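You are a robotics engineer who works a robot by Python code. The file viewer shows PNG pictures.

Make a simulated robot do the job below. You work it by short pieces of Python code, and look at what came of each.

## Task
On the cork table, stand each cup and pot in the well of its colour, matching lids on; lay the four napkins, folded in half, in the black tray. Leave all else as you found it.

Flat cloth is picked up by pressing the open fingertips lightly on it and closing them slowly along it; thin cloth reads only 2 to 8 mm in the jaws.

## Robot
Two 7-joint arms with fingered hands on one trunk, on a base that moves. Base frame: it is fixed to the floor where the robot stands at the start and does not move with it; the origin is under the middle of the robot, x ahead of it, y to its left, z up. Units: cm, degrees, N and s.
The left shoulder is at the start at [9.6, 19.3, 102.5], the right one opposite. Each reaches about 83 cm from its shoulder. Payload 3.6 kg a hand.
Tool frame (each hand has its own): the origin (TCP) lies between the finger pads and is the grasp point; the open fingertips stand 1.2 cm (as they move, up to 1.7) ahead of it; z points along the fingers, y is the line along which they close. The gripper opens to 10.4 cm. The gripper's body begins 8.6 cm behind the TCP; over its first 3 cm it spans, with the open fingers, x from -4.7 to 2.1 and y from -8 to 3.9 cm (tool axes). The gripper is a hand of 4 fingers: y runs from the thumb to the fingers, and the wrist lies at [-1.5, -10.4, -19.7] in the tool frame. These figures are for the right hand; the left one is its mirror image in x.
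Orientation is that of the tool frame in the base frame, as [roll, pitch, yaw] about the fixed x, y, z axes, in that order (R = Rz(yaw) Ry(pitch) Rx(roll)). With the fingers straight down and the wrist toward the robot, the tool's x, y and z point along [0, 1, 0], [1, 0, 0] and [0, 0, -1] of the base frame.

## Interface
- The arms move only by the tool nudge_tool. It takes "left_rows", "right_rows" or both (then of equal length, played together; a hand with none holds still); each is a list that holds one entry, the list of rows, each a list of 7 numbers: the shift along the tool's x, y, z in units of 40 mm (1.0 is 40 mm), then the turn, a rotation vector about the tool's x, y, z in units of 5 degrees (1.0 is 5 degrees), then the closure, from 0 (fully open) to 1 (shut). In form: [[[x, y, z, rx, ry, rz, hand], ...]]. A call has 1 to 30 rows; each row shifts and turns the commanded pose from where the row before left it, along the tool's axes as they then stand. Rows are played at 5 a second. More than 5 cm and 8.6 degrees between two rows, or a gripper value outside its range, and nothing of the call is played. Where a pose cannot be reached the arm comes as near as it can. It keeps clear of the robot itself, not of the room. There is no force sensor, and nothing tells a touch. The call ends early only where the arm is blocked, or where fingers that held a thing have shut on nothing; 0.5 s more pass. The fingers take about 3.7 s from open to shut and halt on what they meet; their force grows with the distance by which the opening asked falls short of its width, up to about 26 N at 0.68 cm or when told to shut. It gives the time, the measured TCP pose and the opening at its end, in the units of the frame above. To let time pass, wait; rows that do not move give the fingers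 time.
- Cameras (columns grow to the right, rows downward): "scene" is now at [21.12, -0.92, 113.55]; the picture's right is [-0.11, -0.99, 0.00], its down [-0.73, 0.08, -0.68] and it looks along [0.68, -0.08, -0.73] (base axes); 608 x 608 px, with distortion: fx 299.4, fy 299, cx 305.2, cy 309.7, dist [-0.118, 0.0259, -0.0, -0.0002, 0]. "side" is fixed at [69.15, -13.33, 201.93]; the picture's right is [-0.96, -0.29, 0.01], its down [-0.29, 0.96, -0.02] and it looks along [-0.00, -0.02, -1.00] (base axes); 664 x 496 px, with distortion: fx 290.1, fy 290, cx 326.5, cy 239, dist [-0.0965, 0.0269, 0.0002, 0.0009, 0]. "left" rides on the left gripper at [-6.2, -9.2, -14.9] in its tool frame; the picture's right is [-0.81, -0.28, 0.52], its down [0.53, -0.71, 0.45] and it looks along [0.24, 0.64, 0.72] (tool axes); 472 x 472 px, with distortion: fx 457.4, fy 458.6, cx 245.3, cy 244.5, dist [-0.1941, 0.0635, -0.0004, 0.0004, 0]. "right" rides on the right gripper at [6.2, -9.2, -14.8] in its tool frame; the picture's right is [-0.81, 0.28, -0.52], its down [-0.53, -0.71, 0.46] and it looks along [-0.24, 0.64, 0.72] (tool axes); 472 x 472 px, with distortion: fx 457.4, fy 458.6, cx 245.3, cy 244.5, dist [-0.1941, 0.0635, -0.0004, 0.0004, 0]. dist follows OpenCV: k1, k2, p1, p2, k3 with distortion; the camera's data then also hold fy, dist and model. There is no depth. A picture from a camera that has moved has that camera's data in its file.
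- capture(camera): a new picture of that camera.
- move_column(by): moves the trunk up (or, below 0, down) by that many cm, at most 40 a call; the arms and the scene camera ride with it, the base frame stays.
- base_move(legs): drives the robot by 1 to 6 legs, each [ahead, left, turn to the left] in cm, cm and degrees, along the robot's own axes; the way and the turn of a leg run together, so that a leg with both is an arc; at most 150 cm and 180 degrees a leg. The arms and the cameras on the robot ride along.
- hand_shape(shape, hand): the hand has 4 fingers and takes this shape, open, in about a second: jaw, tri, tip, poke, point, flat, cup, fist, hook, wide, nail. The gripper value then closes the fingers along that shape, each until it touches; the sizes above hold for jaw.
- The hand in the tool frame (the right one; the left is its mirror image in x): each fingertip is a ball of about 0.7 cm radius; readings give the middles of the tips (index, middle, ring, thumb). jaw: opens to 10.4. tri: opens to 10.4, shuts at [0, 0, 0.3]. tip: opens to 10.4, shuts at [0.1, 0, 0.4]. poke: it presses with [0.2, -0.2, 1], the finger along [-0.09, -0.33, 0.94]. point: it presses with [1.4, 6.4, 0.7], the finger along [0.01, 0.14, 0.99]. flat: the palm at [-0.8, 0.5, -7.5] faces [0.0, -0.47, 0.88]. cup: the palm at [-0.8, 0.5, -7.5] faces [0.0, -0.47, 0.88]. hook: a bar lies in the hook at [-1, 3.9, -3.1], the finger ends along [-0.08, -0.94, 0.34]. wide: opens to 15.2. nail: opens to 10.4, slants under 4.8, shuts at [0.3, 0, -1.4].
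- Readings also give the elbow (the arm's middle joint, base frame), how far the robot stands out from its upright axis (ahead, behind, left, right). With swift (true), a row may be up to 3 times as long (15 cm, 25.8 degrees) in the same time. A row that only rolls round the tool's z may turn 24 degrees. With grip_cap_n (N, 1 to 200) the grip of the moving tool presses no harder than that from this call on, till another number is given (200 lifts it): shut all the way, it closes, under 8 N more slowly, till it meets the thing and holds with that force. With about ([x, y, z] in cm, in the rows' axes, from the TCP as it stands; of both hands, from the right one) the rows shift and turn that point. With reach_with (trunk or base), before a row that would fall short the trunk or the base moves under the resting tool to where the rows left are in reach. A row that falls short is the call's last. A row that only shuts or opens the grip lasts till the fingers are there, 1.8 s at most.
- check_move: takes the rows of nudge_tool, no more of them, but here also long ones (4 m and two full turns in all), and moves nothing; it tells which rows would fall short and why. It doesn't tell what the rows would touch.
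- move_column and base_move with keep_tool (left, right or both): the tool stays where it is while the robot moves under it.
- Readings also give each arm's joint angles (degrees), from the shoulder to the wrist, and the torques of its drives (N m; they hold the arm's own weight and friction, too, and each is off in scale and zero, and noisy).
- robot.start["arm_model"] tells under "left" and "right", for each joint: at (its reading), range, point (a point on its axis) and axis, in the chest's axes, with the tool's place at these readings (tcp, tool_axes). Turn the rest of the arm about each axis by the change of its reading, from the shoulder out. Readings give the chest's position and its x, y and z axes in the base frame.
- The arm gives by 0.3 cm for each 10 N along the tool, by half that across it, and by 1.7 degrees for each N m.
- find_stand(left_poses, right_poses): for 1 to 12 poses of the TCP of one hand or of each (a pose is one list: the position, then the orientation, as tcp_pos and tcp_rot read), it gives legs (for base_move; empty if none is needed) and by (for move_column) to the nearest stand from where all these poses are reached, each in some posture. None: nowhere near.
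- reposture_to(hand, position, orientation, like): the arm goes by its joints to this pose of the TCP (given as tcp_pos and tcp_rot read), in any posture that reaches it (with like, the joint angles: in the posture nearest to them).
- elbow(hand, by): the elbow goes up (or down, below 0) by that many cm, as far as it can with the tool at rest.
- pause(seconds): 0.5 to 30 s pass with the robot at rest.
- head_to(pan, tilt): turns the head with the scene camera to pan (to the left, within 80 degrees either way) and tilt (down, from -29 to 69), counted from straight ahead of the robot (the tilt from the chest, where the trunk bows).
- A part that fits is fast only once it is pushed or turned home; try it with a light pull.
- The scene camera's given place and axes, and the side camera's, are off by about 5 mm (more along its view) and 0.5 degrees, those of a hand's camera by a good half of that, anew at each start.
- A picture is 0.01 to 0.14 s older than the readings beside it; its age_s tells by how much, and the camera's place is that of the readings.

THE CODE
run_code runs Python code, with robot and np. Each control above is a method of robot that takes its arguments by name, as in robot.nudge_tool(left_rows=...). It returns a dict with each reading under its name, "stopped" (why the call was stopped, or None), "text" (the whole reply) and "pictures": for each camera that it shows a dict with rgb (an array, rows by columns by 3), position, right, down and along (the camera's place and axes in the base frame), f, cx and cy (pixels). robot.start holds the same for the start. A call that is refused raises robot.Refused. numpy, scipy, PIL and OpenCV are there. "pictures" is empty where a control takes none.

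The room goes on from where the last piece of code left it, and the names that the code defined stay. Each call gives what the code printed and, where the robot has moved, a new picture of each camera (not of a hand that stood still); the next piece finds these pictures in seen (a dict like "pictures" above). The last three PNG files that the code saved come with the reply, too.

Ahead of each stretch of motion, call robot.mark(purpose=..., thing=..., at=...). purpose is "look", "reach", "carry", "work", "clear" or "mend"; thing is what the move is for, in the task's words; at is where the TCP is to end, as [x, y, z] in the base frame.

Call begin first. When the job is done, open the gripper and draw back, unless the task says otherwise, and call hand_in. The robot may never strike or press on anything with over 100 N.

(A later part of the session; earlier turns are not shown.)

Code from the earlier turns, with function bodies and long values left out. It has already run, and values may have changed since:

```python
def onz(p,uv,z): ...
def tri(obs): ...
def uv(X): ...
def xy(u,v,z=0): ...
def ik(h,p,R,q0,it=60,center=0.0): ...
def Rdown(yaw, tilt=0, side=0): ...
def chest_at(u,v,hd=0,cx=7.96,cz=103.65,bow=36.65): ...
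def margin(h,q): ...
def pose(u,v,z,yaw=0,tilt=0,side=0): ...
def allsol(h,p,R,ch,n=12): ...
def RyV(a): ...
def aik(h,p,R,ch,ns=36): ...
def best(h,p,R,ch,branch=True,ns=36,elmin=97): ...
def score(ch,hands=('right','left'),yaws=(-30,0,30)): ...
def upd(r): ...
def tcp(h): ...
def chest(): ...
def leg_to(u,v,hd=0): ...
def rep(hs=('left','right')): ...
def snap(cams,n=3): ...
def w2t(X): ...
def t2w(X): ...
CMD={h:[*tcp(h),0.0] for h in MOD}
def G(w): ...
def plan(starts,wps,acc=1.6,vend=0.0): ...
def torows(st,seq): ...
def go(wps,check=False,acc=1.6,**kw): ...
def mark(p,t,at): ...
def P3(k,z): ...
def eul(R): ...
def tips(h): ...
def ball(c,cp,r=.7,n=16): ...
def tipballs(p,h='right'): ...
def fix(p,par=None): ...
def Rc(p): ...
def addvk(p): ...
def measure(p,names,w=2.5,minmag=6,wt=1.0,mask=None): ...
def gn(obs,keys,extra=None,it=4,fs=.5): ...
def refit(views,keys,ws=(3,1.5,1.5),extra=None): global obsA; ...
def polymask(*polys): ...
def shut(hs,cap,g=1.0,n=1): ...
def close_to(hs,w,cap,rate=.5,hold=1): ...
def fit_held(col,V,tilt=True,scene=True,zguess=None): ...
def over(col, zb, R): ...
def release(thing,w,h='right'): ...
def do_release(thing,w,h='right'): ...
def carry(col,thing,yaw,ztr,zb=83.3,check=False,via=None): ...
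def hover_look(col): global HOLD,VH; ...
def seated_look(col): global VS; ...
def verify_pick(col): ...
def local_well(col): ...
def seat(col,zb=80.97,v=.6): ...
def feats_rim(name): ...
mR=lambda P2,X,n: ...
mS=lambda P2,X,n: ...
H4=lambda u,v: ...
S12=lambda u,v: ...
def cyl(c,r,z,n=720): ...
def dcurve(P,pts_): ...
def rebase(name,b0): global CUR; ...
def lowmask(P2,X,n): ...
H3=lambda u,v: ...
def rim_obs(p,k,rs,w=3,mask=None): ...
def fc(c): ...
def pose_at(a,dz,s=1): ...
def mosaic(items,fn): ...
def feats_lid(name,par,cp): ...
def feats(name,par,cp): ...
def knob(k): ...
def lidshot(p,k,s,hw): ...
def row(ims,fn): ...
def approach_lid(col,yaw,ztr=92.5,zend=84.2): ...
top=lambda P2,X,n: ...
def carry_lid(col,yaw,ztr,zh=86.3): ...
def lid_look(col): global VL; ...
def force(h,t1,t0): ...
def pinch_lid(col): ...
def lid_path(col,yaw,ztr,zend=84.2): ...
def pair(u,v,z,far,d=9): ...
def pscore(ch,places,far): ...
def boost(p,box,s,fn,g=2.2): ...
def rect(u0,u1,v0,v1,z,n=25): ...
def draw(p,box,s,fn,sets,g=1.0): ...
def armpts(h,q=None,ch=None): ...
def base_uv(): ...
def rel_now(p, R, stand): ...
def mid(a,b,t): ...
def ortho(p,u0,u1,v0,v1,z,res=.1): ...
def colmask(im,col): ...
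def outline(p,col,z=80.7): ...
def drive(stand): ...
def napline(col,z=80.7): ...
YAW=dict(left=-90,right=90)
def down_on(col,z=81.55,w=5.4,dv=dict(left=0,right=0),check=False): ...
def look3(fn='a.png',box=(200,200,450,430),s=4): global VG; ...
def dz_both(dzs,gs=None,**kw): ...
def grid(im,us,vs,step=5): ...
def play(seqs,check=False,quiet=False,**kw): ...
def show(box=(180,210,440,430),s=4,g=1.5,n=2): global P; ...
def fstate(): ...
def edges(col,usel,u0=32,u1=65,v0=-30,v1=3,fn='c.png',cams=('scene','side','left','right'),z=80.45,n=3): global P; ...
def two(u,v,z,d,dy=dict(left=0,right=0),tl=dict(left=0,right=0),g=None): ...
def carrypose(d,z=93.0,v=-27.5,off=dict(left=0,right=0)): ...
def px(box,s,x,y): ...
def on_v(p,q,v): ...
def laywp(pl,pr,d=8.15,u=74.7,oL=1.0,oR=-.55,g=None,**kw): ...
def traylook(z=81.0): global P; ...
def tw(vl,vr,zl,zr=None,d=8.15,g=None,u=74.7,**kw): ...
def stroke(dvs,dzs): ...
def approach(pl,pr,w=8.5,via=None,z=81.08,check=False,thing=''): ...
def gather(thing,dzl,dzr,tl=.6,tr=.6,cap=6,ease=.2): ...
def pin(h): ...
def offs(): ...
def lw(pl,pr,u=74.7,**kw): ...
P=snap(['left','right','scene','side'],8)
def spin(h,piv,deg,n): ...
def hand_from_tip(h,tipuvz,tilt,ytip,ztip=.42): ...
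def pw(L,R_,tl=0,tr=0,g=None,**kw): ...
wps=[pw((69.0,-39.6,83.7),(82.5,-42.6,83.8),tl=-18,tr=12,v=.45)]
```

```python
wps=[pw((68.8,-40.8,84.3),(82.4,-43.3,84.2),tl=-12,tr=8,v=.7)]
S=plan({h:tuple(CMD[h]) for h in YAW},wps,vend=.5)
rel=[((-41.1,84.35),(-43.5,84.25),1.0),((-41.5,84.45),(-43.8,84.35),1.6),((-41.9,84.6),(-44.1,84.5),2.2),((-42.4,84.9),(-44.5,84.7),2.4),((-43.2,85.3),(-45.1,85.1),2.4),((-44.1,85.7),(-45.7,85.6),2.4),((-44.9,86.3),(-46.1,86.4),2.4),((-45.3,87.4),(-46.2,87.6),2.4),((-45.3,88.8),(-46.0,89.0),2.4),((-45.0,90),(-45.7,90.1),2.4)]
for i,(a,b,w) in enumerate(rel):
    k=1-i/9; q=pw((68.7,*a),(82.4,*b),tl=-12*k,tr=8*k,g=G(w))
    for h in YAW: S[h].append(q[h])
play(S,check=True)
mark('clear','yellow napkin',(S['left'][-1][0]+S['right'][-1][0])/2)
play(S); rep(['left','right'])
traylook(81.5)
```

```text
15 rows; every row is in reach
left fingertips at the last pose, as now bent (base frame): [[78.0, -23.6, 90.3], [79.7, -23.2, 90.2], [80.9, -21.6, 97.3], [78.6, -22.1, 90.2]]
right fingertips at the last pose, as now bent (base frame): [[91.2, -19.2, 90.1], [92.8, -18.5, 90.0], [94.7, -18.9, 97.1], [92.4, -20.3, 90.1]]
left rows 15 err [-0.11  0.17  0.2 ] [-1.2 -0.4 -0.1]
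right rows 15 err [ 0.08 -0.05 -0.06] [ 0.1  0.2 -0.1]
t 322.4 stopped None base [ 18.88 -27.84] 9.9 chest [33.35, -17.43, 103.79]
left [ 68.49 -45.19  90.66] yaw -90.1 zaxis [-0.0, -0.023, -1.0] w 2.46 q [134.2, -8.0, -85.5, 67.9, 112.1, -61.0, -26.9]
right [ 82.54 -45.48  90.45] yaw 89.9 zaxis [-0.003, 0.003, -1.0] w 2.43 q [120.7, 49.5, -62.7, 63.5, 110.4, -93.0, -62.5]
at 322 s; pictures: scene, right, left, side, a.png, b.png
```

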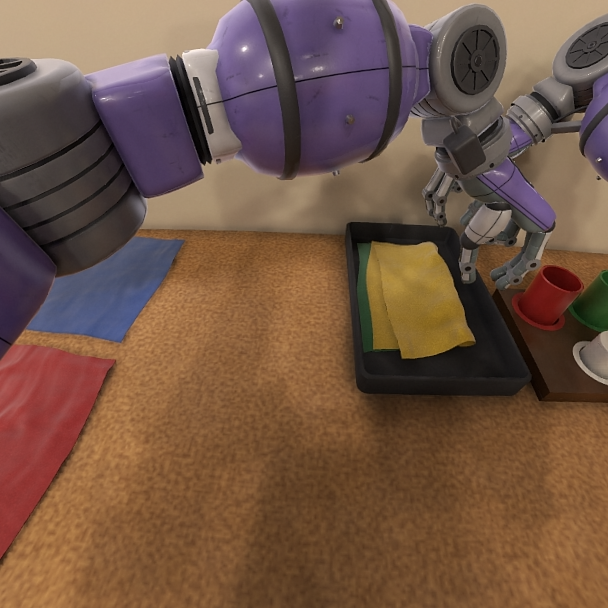

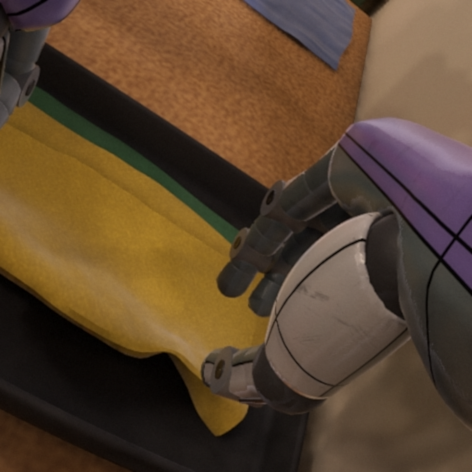

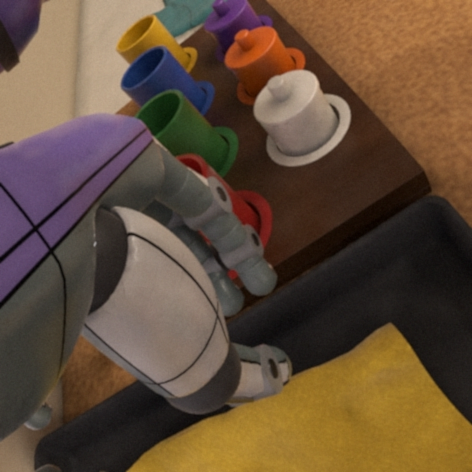

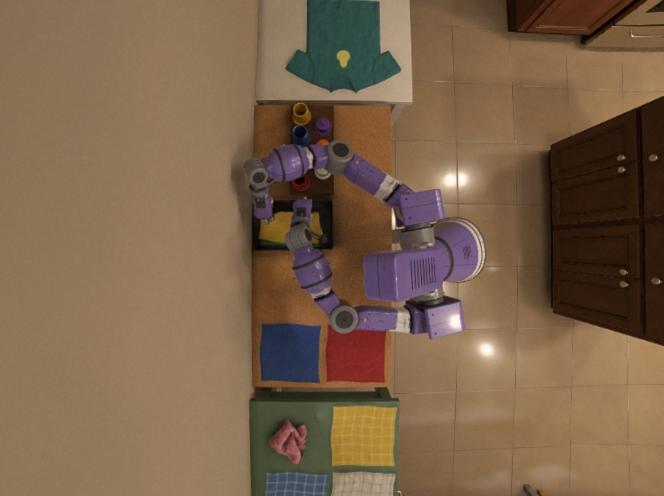

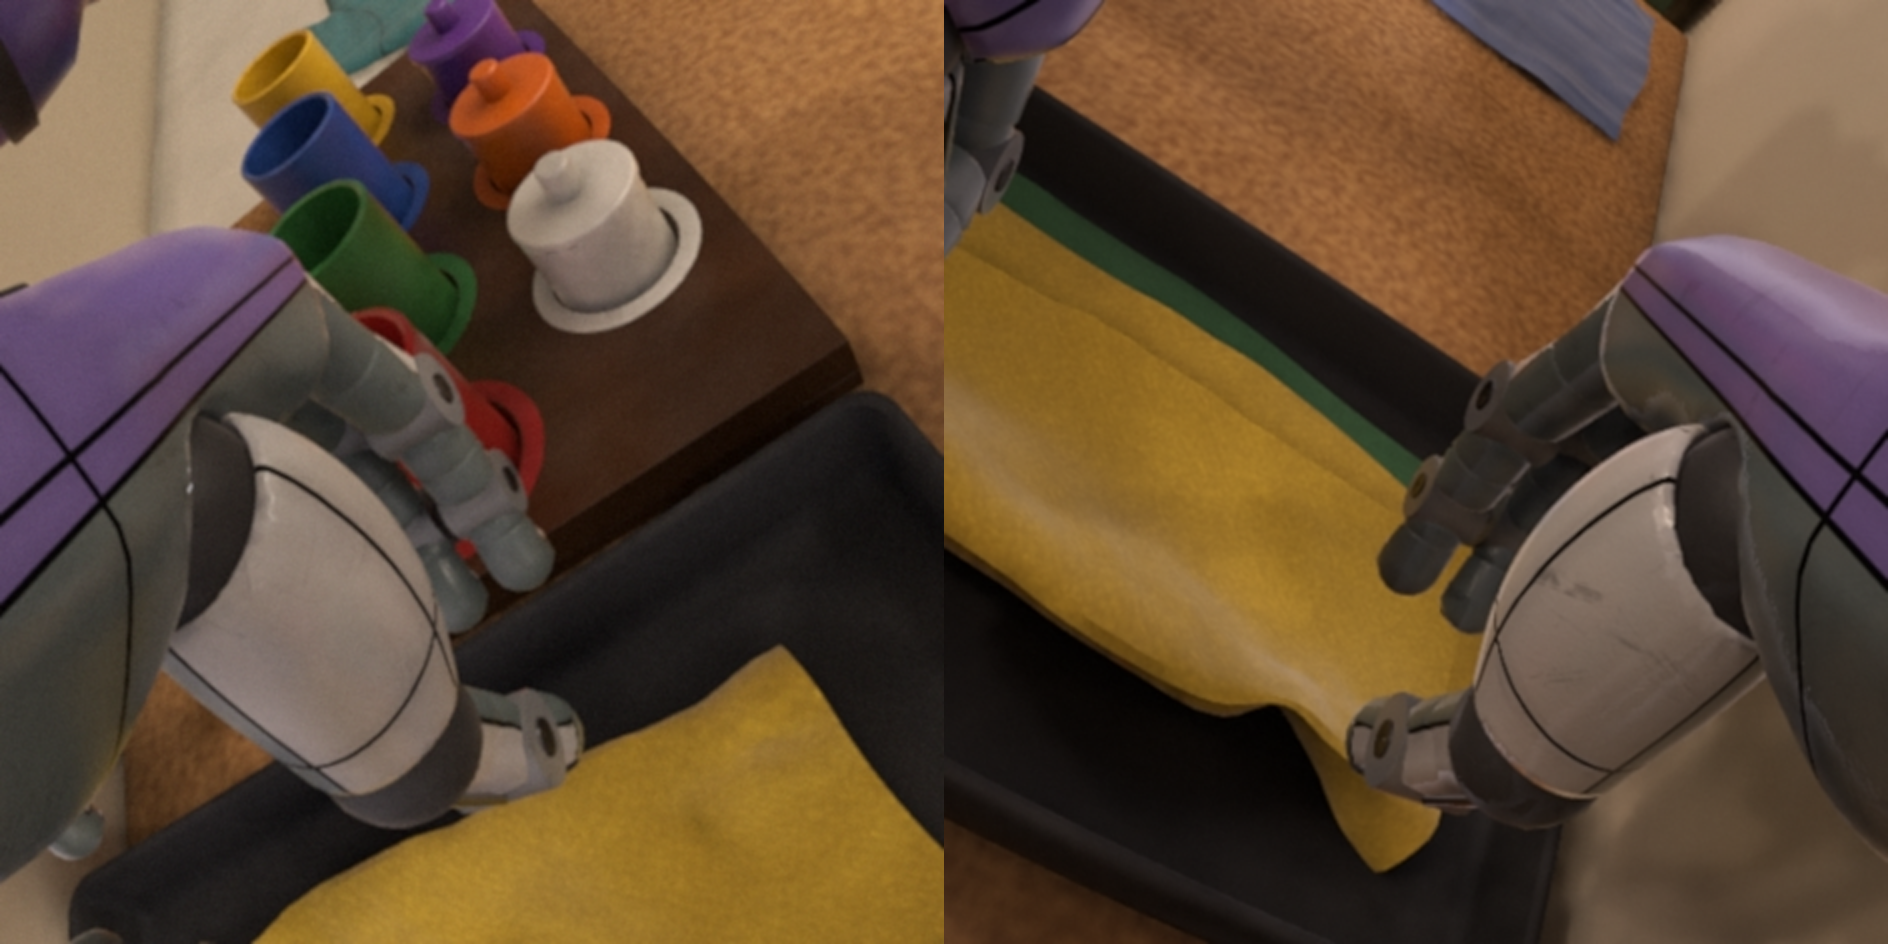

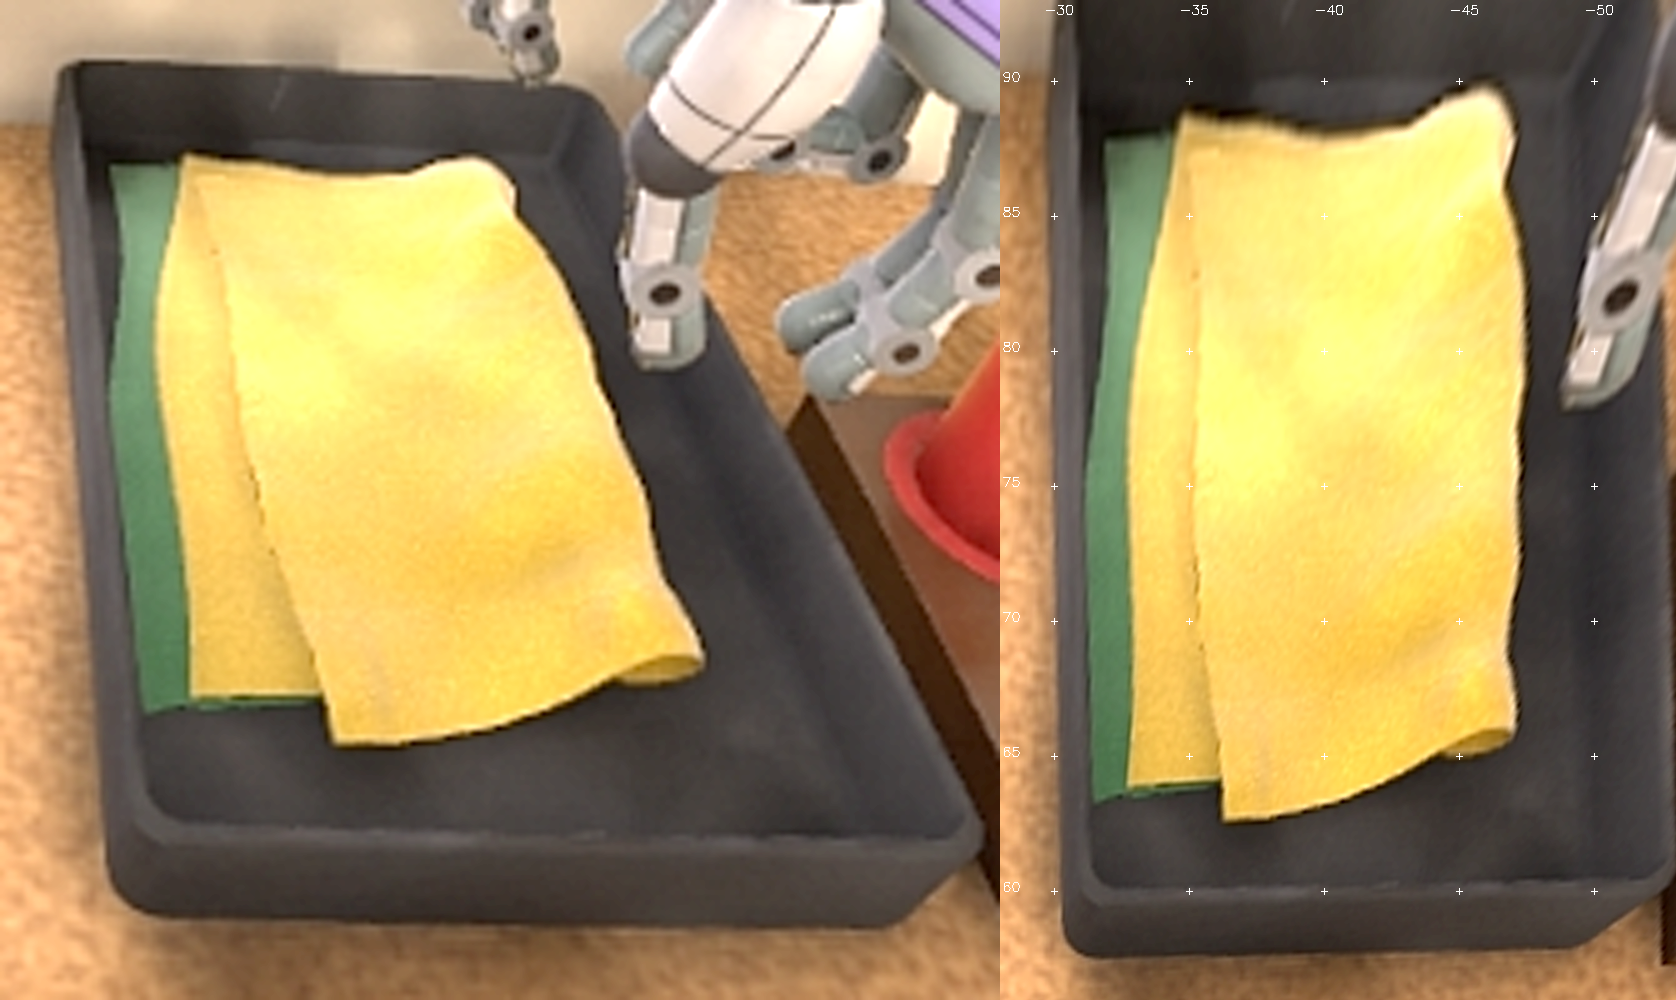

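```python
B=(335,210,535,410); fs,fl,fr=fix(P['scene']),fix(P['left']),fix(P['right'])
p,R=tcp('left')
for n,a,b in [('DIP',(905,352),(505,475)),('PIP',(990,277),(440,385)),('thumbIP',(664,293),(545,738))]:
    X,e=tri([(fs,px(B,5,*a)),(fl,px((0,0),2,*b))]); print(n,uv(X).round(2),(R.T@(w2t(X)-p)).round(2),e)
X,e=tri([(fs,px(B,5,702,660)),(fl,px((0,0),2,780,646))]); print('loop near',uv(X).round(2),e)
X,e=tri([(fs,px(B,5,515,190)),(fr,px((0,0),2,1382-944,872))]); print('loop far',uv(X).round(2),e)
def sil(f,pts,box,s,zs=(82.5,83.5)):
    for q in pts: print(q,[uv(onz(f,px(box,s,*q),z)[0]).round(1) for z in zs])
print('scene'); sil(fs,[(665,585),(650,520),(630,460),(597,380),(575,300),(540,245)],B,5)
print('left'); sil(fl,[(700,703),(600,745),(460,812),(320,885)],(0,0),2)
print('right'); sil(fr,[(5,545),(140,640),(280,715),(338,706)],(0,0),2)
print('rim'); sil(fs,[(960,835),(790,430),(720,320),(600,100)],B,5,(84,)); sil(fl,[(850,405),(560,575),(280,770),(90,895)],(0,0),2,(84,))
```

```text
DIP [ 66.86 -47.84  91.92] [-1.67  2.74 -1.2 ] [array([ 0.8, -0.3]), array([1., 2.])]
PIP [ 66.63 -48.46  94.36] [-1.9   3.41 -3.62] [array([ 0.7, -0.4]), array([1.1, 1.7])]
thumbIP [ 67.75 -42.07  92.4 ] [-0.78 -3.02 -1.81] [array([ 0.4, -0. ]), array([0.2, 1.2])]
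loop near [ 64.4  -45.68  83.39] [array([0.1, 0. ]), array([0.1, 0.3])]
loop far [ 87.21 -46.86  81.77] [array([0.2, 0.3]), array([ 1.2, -0.5])]
scene
(665, 585) [array([ 67.7, -46. ,  82.5]), array([ 66.8, -45.4,  83.5])]
(650, 520) [array([ 70.1, -46.3,  82.5]), array([ 69.2, -45.6,  83.5])]
(630, 460) [array([ 72.5, -46.5,  82.5]), array([ 71.5, -45.8,  83.5])]
(597, 380) [array([ 76.1, -46.4,  82.5]), array([ 74.9, -45.7,  83.5])]
(575, 300) [array([ 80. , -46.8,  82.5]), array([ 78.7, -46.1,  83.5])]
(540, 245) [array([ 83. , -46.4,  82.5]), array([ 81.6, -45.7,  83.5])]
left
(700, 703) [array([ 67.1, -45.8,  82.5]), array([ 66.9, -45.4,  83.5])]
(600, 745) [array([ 70.1, -46.2,  82.5]), array([ 69.8, -45.7,  83.5])]
(460, 812) [array([ 75. , -46.4,  82.5]), array([ 74.4, -46. ,  83.5])]
(320, 885) [array([ 80.5, -46.4,  82.5]), array([ 79.8, -45.9,  83.5])]
right
(5, 545) [array([ 72.7, -45.1,  82.5]), array([ 72.9, -45.5,  83.5])]
(140, 640) [array([ 76.9, -45.4,  82.5]), array([ 76.9, -45.8,  83.5])]
(280, 715) [array([ 81.1, -45.3,  82.5]), array([ 80.9, -45.7,  83.5])]
(338, 706) [array([ 82.4, -44.2,  82.5]), array([ 82.2, -44.7,  83.5])]
rim
(960, 835) [array([ 59. , -50.1,  84. ])]
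(790, 430) [array([ 72.6, -50.8,  84. ])]
(720, 320) [array([ 77.6, -50.4,  84. ])]
(600, 100) [array([ 90.3, -50.2,  84. ])]
(850, 405) [array([ 59.4, -50.4,  84. ])]
(560, 575) [array([ 68.9, -50.8,  84. ])]
(280, 770) [array([ 80.2, -50. ,  84. ])]
(90, 895) [array([ 90.1, -49.4,  84. ])]
at 322 s; pictures: none, as the robot has not moved
```

```python
Rl,Rr=Rdown(-90,-21),Rdown(90,17); g0=G(3.3)
def scoopw(a,b,s,g): return {'left':(hand_from_tip('left',(67.2,*a),-21,s/2-.05,.36)[0],Rl,g),'right':(hand_from_tip('right',(79.8,*b),17,-s/2,.37)[0],Rr,g)}
S=plan({h:tuple(CMD[h]) for h in YAW},[dict(scoopw((-46.9,84.6),(-47.2,84.7),4.7,g0),v=2.2,b=1.0),dict(scoopw((-46.7,82.4),(-47.0,82.5),4.7,g0),v=.8)],vend=.6)
F=[((-46.3,82.0),(-46.6,82.15),4.7),((-45.7,81.9),(-46.1,82.05),4.7),((-45.2,81.9),(-45.6,82.1),4.2),((-44.8,82.0),(-45.25,82.3),3.6),((-44.55,82.3),(-45.05,82.6),3.0),((-44.45,82.65),(-44.95,82.9),2.4),((-44.4,82.9),(-44.9,83.15),1.9),((-44.35,83.05),(-44.85,83.3),1.5)]+[((-44.35,83.1),(-44.85,83.35),1.5)]*3
for i,(a,b,s) in enumerate(F):
    q=scoopw(a,b,s,g0 if i<2 else 1.)
    for h in YAW: S[h].append(q[h])
r=play(S,check=True)
if 'every row is in reach' in r['text']:
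    mark('mend','yellow napkin',(S['left'][-1][0]+S['right'][-1][0])/2)
    play(S,grip_cap_n=6); fstate()
    for h in YAW: print(h,[uv(t).round(2) for t in tips(h)])
    traylook(81.5)
```

```text
20 rows; left hand would fall short: row 7 (row 7: the arm would meet the robot's body; short by 0.6 cm and 0.0 degrees; another posture of the arm reaches the last pose; with reach_with the robot looks for a place from which the rows are in reach)
left fingertips at the last pose, as now bent (base frame): [[76.6, -24.0, 82.9], [78.3, -23.5, 82.9], [79.7, -22.6, 89.3], [76.4, -20.4, 84.2]]
right fingertips at the last pose, as now bent (base frame): [[88.0, -17.4, 84.0], [89.6, -16.8, 84.1], [92.4, -20.4, 88.9], [89.9, -20.7, 83.0]]
at 322 s; pictures: scene, side
```

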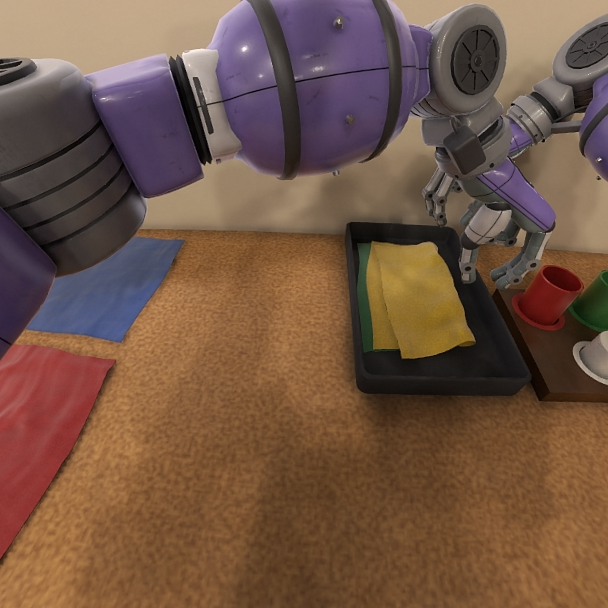

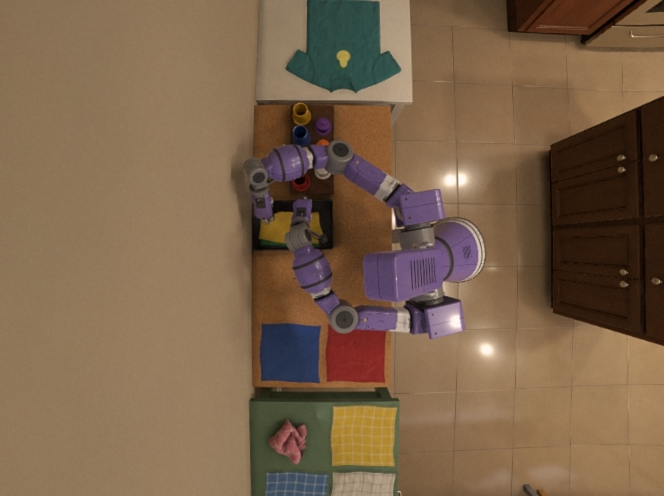

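```python
def scoopseq(tl,tr,ul,ur):
    Rl,Rr=Rdown(-90,tl),Rdown(90,tr)
    def scoopw(a,b,s,g): return {'left':(hand_from_tip('left',(ul,*a),tl,s/2-.05,.36)[0],Rl,g),'right':(hand_from_tip('right',(ur,*b),tr,-s/2,.37)[0],Rr,g)}
    S=plan({h:tuple(CMD[h]) for h in YAW},[dict(scoopw((-46.9,84.6),(-47.2,84.7),4.7,g0),v=2.2,b=1.0),dict(scoopw((-46.7,82.5),(-47.0,82.5),4.7,g0),v=.8)],vend=.6)
    for i,(a,b,s) in enumerate(F):
        q=scoopw(a,b,s,g0 if i<2 else 1.)
        for h in YAW: S[h].append(q[h])
    return S
for a in [(-21,17,66.8,81),(-17,17,67.2,79.8),(-17,17,66.6,80.3),(-14,17,67,80)]:
    print(a); r=play(scoopseq(*a),check=True)
```

```text
(-21, 17, 66.8, 81)
20 rows; every row is in reach
left fingertips at the last pose, as now bent (base frame): [[76.2, -24.2, 82.9], [77.9, -23.6, 82.9], [79.3, -22.7, 89.3], [76.0, -20.5, 84.2]]
right fingertips at the last pose, as now bent (base frame): [[89.1, -17.1, 84.0], [90.7, -16.5, 84.1], [93.5, -20.0, 88.9], [91.0, -20.3, 83.0]]
(-17, 17, 67.2, 79.8)
19 rows; every row is in reach
left fingertips at the last pose, as now bent (base frame): [[76.6, -24.1, 82.9], [78.3, -23.6, 82.9], [79.6, -22.2, 89.3], [76.4, -20.4, 84.1]]
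right fingertips at the last pose, as now bent (base frame): [[88.0, -17.4, 84.0], [89.6, -16.8, 84.1], [92.4, -20.4, 89.0], [89.8, -20.7, 83.0]]
(-17, 17, 66.6, 80.3)
19 rows; every row is in reach
left fingertips at the last pose, as now bent (base frame): [[76.0, -24.3, 82.9], [77.8, -23.7, 82.9], [79.0, -22.4, 89.3], [75.8, -20.5, 84.1]]
right fingertips at the last pose, as now bent (base frame): [[88.5, -17.3, 84.0], [90.1, -16.7, 84.1], [92.9, -20.2, 89.0], [90.3, -20.6, 83.0]]
(-14, 17, 67, 80)
19 rows; every row is in reach
left fingertips at the last pose, as now bent (base frame): [[76.4, -24.2, 83.0], [78.1, -23.6, 83.0], [79.3, -22.0, 89.3], [76.2, -20.4, 83.9]]
right fingertips at the last pose, as now bent (base frame): [[88.2, -17.4, 84.0], [89.8, -16.8, 84.1], [92.6, -20.3, 89.0], [90.0, -20.6, 83.0]]
at 322 s; pictures: scene, side
```

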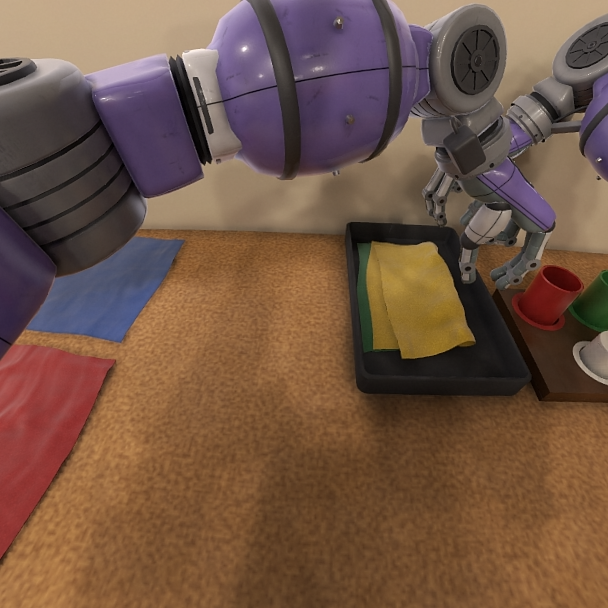

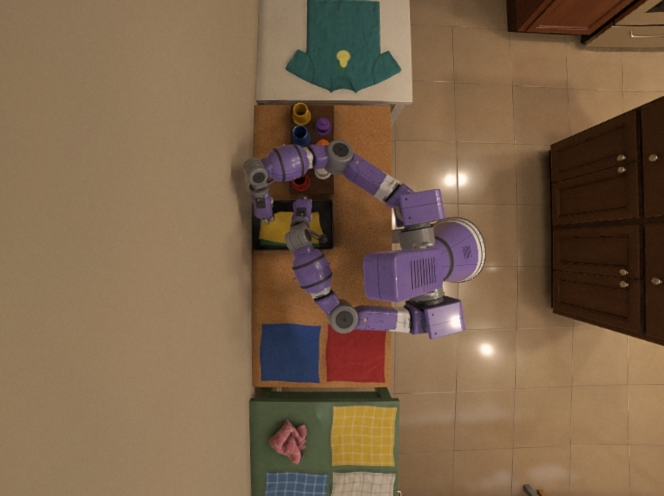

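```python
S=scoopseq(-19,16,66.4,80.3); r=play(S,check=True)
if 'every row is in reach' in r['text']:
    mark('mend','yellow napkin',(S['left'][-1][0]+S['right'][-1][0])/2)
    play(S,grip_cap_n=6); fstate()
    for h in YAW: print(h,[uv(t).round(2) for t in tips(h)])
    traylook(81.5)
```

```text
20 rows; every row is in reach
left fingertips at the last pose, as now bent (base frame): [[75.8, -24.3, 82.9], [77.5, -23.8, 82.9], [78.9, -22.6, 89.3], [75.6, -20.6, 84.2]]
right fingertips at the last pose, as now bent (base frame): [[88.5, -17.3, 84.0], [90.1, -16.7, 84.0], [92.8, -20.1, 89.0], [90.3, -20.5, 83.1]]
left rows 20 err [-0.1   0.06  0.22] [-1.3 -0.2  0. ]
right rows 20 err [ 0.09 -0.1  -0.02] [-0.2  0.  -0.1]
t 326.9 stopped None base [ 18.88 -27.84] 9.9 chest [33.35, -17.41, 103.74]
left [ 66.27 -43.81  83.89] yaw -90.0 zaxis [-0.003, 0.304, -0.953] w 0.0 q [133.5, -16.4, -92.4, 64.2, 104.7, -70.9, -20.7]
right [ 80.35 -44.4   83.89] yaw 89.9 zaxis [-0.001, 0.272, -0.962] w 0.0 q [104.0, 56.8, -57.2, 70.5, 123.7, -80.4, -71.6]
left [-0.5 -1.6  2.3] [[-0.88, 0.25, 0.41], [0.88, 0.1, 0.58], [2.5, -0.73, -5.9], [0.13, -1.19, 0.34]] [83.43 83.3  89.72 83.93]
right [ 2.3  4.6 -0.7] [[0.92, 0.19, 0.36], [-0.75, 0.31, 0.68], [-2.54, -0.72, -5.75], [0.0, -1.05, 0.4]] [83.6  83.32 89.22 83.22]
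left [array([ 65.42, -43.86,  83.43]), array([ 67.18, -43.67,  83.3 ]), array([ 68.83, -44.85,  89.72]), array([ 66.43, -42.51,  83.93])]
right [array([ 79.47, -44.05,  83.6 ]), array([ 81.14, -43.85,  83.32]), array([ 82.94, -46.59,  89.22]), array([ 80.39, -45.24,  83.22])]
at 327 s; pictures: scene, right, left, side, a.png, b.png
```

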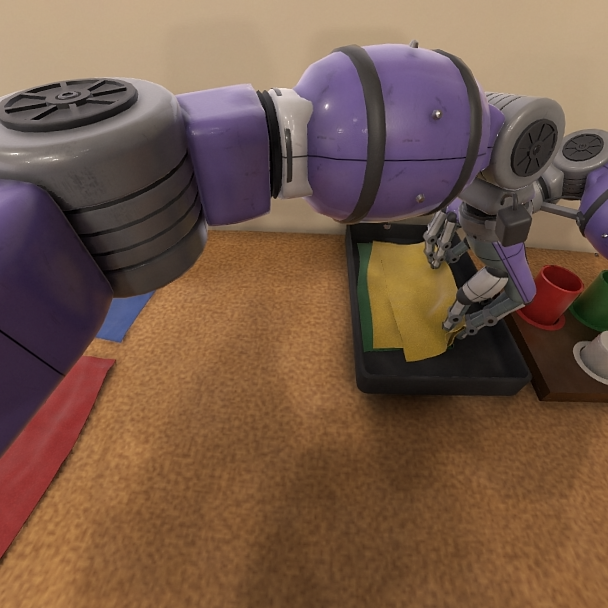

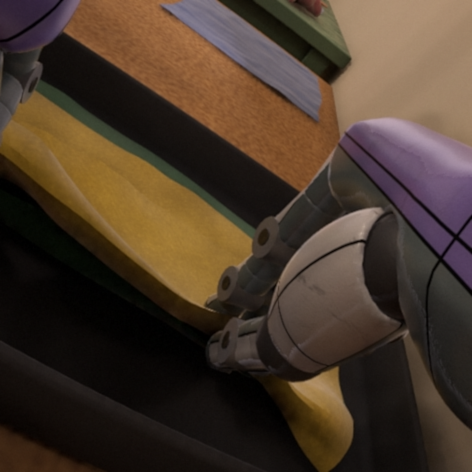

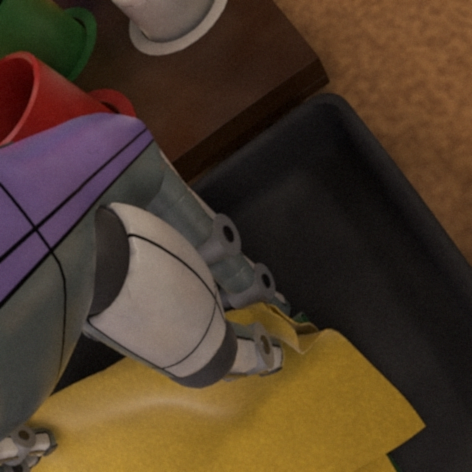

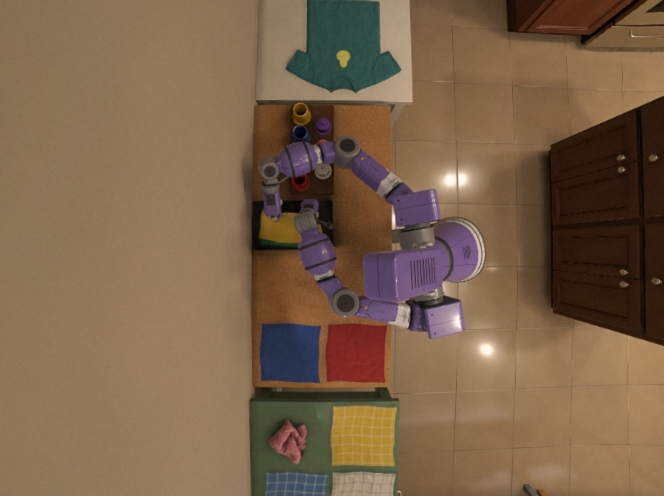

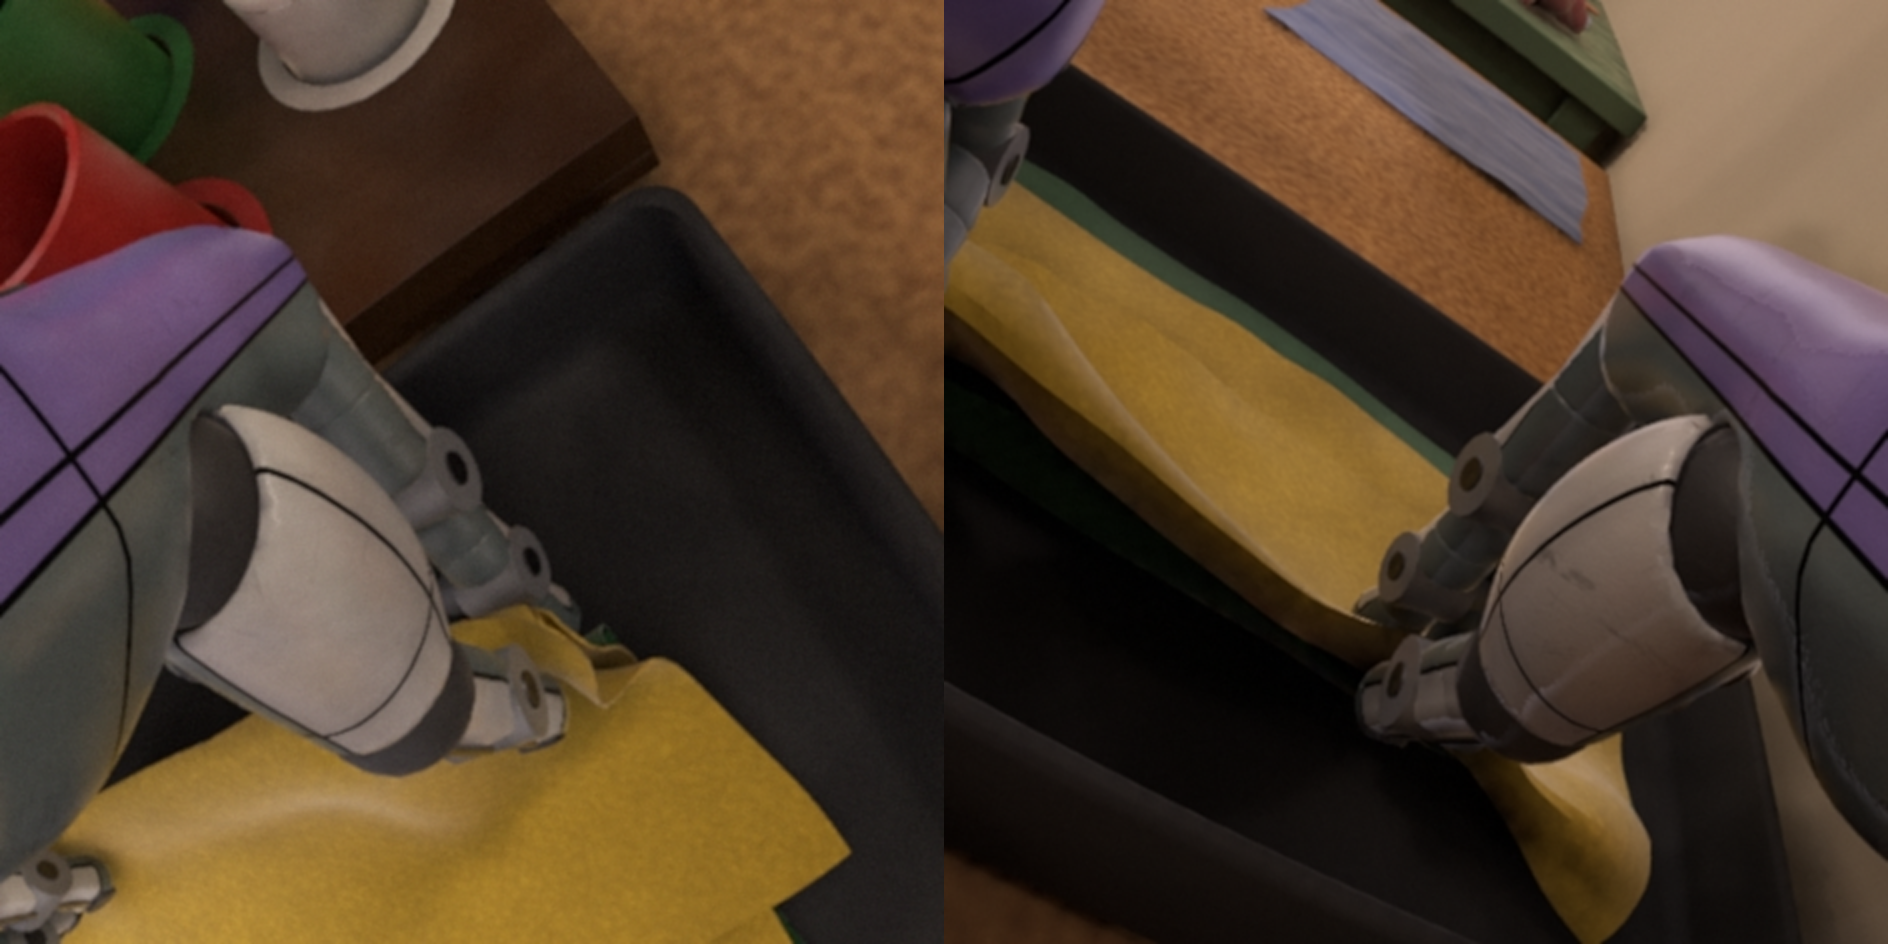

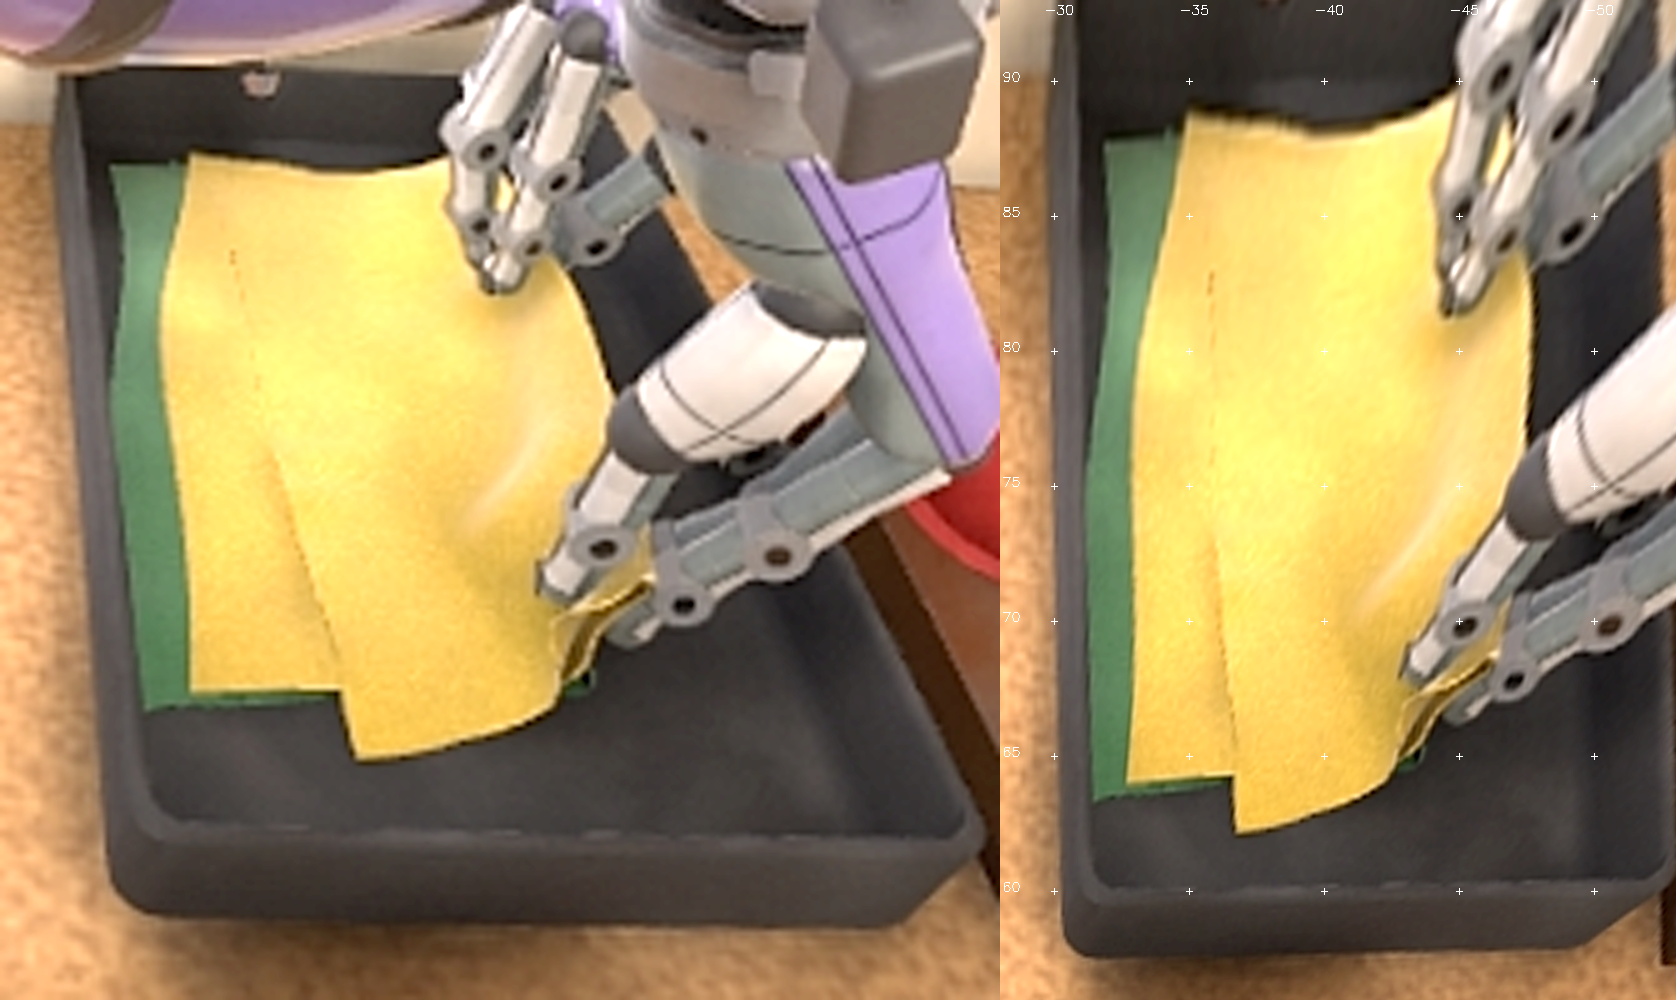

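```python
OFF={h:np.linalg.solve(CMD[h][1],w2t(xy(*pin(h)))-CMD[h][0]) for h in YAW}; print({h:pin(h).round(2) for h in YAW})
wps=[pw((66.5,-41.7,86.3),(80.4,-43.1,86.5),tl=-12,tr=10,v=1.1,b=1.2),pw((66.9,-38.0,89.1),(80.7,-39.6,89.9),tl=-4,tr=3,v=1.3,b=1.5),pw((67.3,-34.4,89.7),(81.0,-36.3,90.9),v=1.0)]
r=go(wps,check=True)
if 'every row is in reach' in r['text']:
    mark('mend','yellow napkin',(wps[-1]['left'][0]+wps[-1]['right'][0])/2)
    go(wps,grip_cap_n=6); rep(['left','right']); print({h:pin(h).round(2) for h in YAW})
    traylook(81.5)
```

```text
{'left': array([ 66.37, -43.14,  83.65]), 'right': array([ 80.35, -44.59,  83.34])}
12 rows; every row is in reach
left fingertips at the last pose, as now bent (base frame): [[73.7, -14.1, 89.5], [75.3, -13.4, 89.4], [76.6, -12.0, 95.8], [74.2, -12.4, 89.5]]
right fingertips at the last pose, as now bent (base frame): [[87.0, -10.6, 90.9], [88.5, -10.0, 90.7], [90.5, -10.4, 97.1], [88.3, -11.6, 90.9]]
left rows 12 err [-0.07  0.29  0.02] [-1.4 -0.4  0. ]
right rows 12 err [ 0.07 -0.02 -0.03] [ 0.2 -0.  -0.1]
t 329.7 stopped None base [ 18.88 -27.84] 9.9 chest [33.33, -17.4, 103.82]
left [ 67.23 -34.79  89.96] yaw -90.0 zaxis [0.0, -0.026, -1.0] w 0.0 q [130.0, 11.2, -82.0, 88.0, 108.6, -63.3, -25.1]
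right [ 80.99 -35.88  91.32] yaw 89.9 zaxis [0.002, 0.003, -1.0] w 0.0 q [121.0, 43.9, -63.7, 73.8, 108.2, -86.2, -48.7]
{'left': array([ 67.32, -34.24,  89.53]), 'right': array([ 80.98, -36.21,  90.86])}
at 330 s; pictures: scene, right, left, side, a.png, b.png
```

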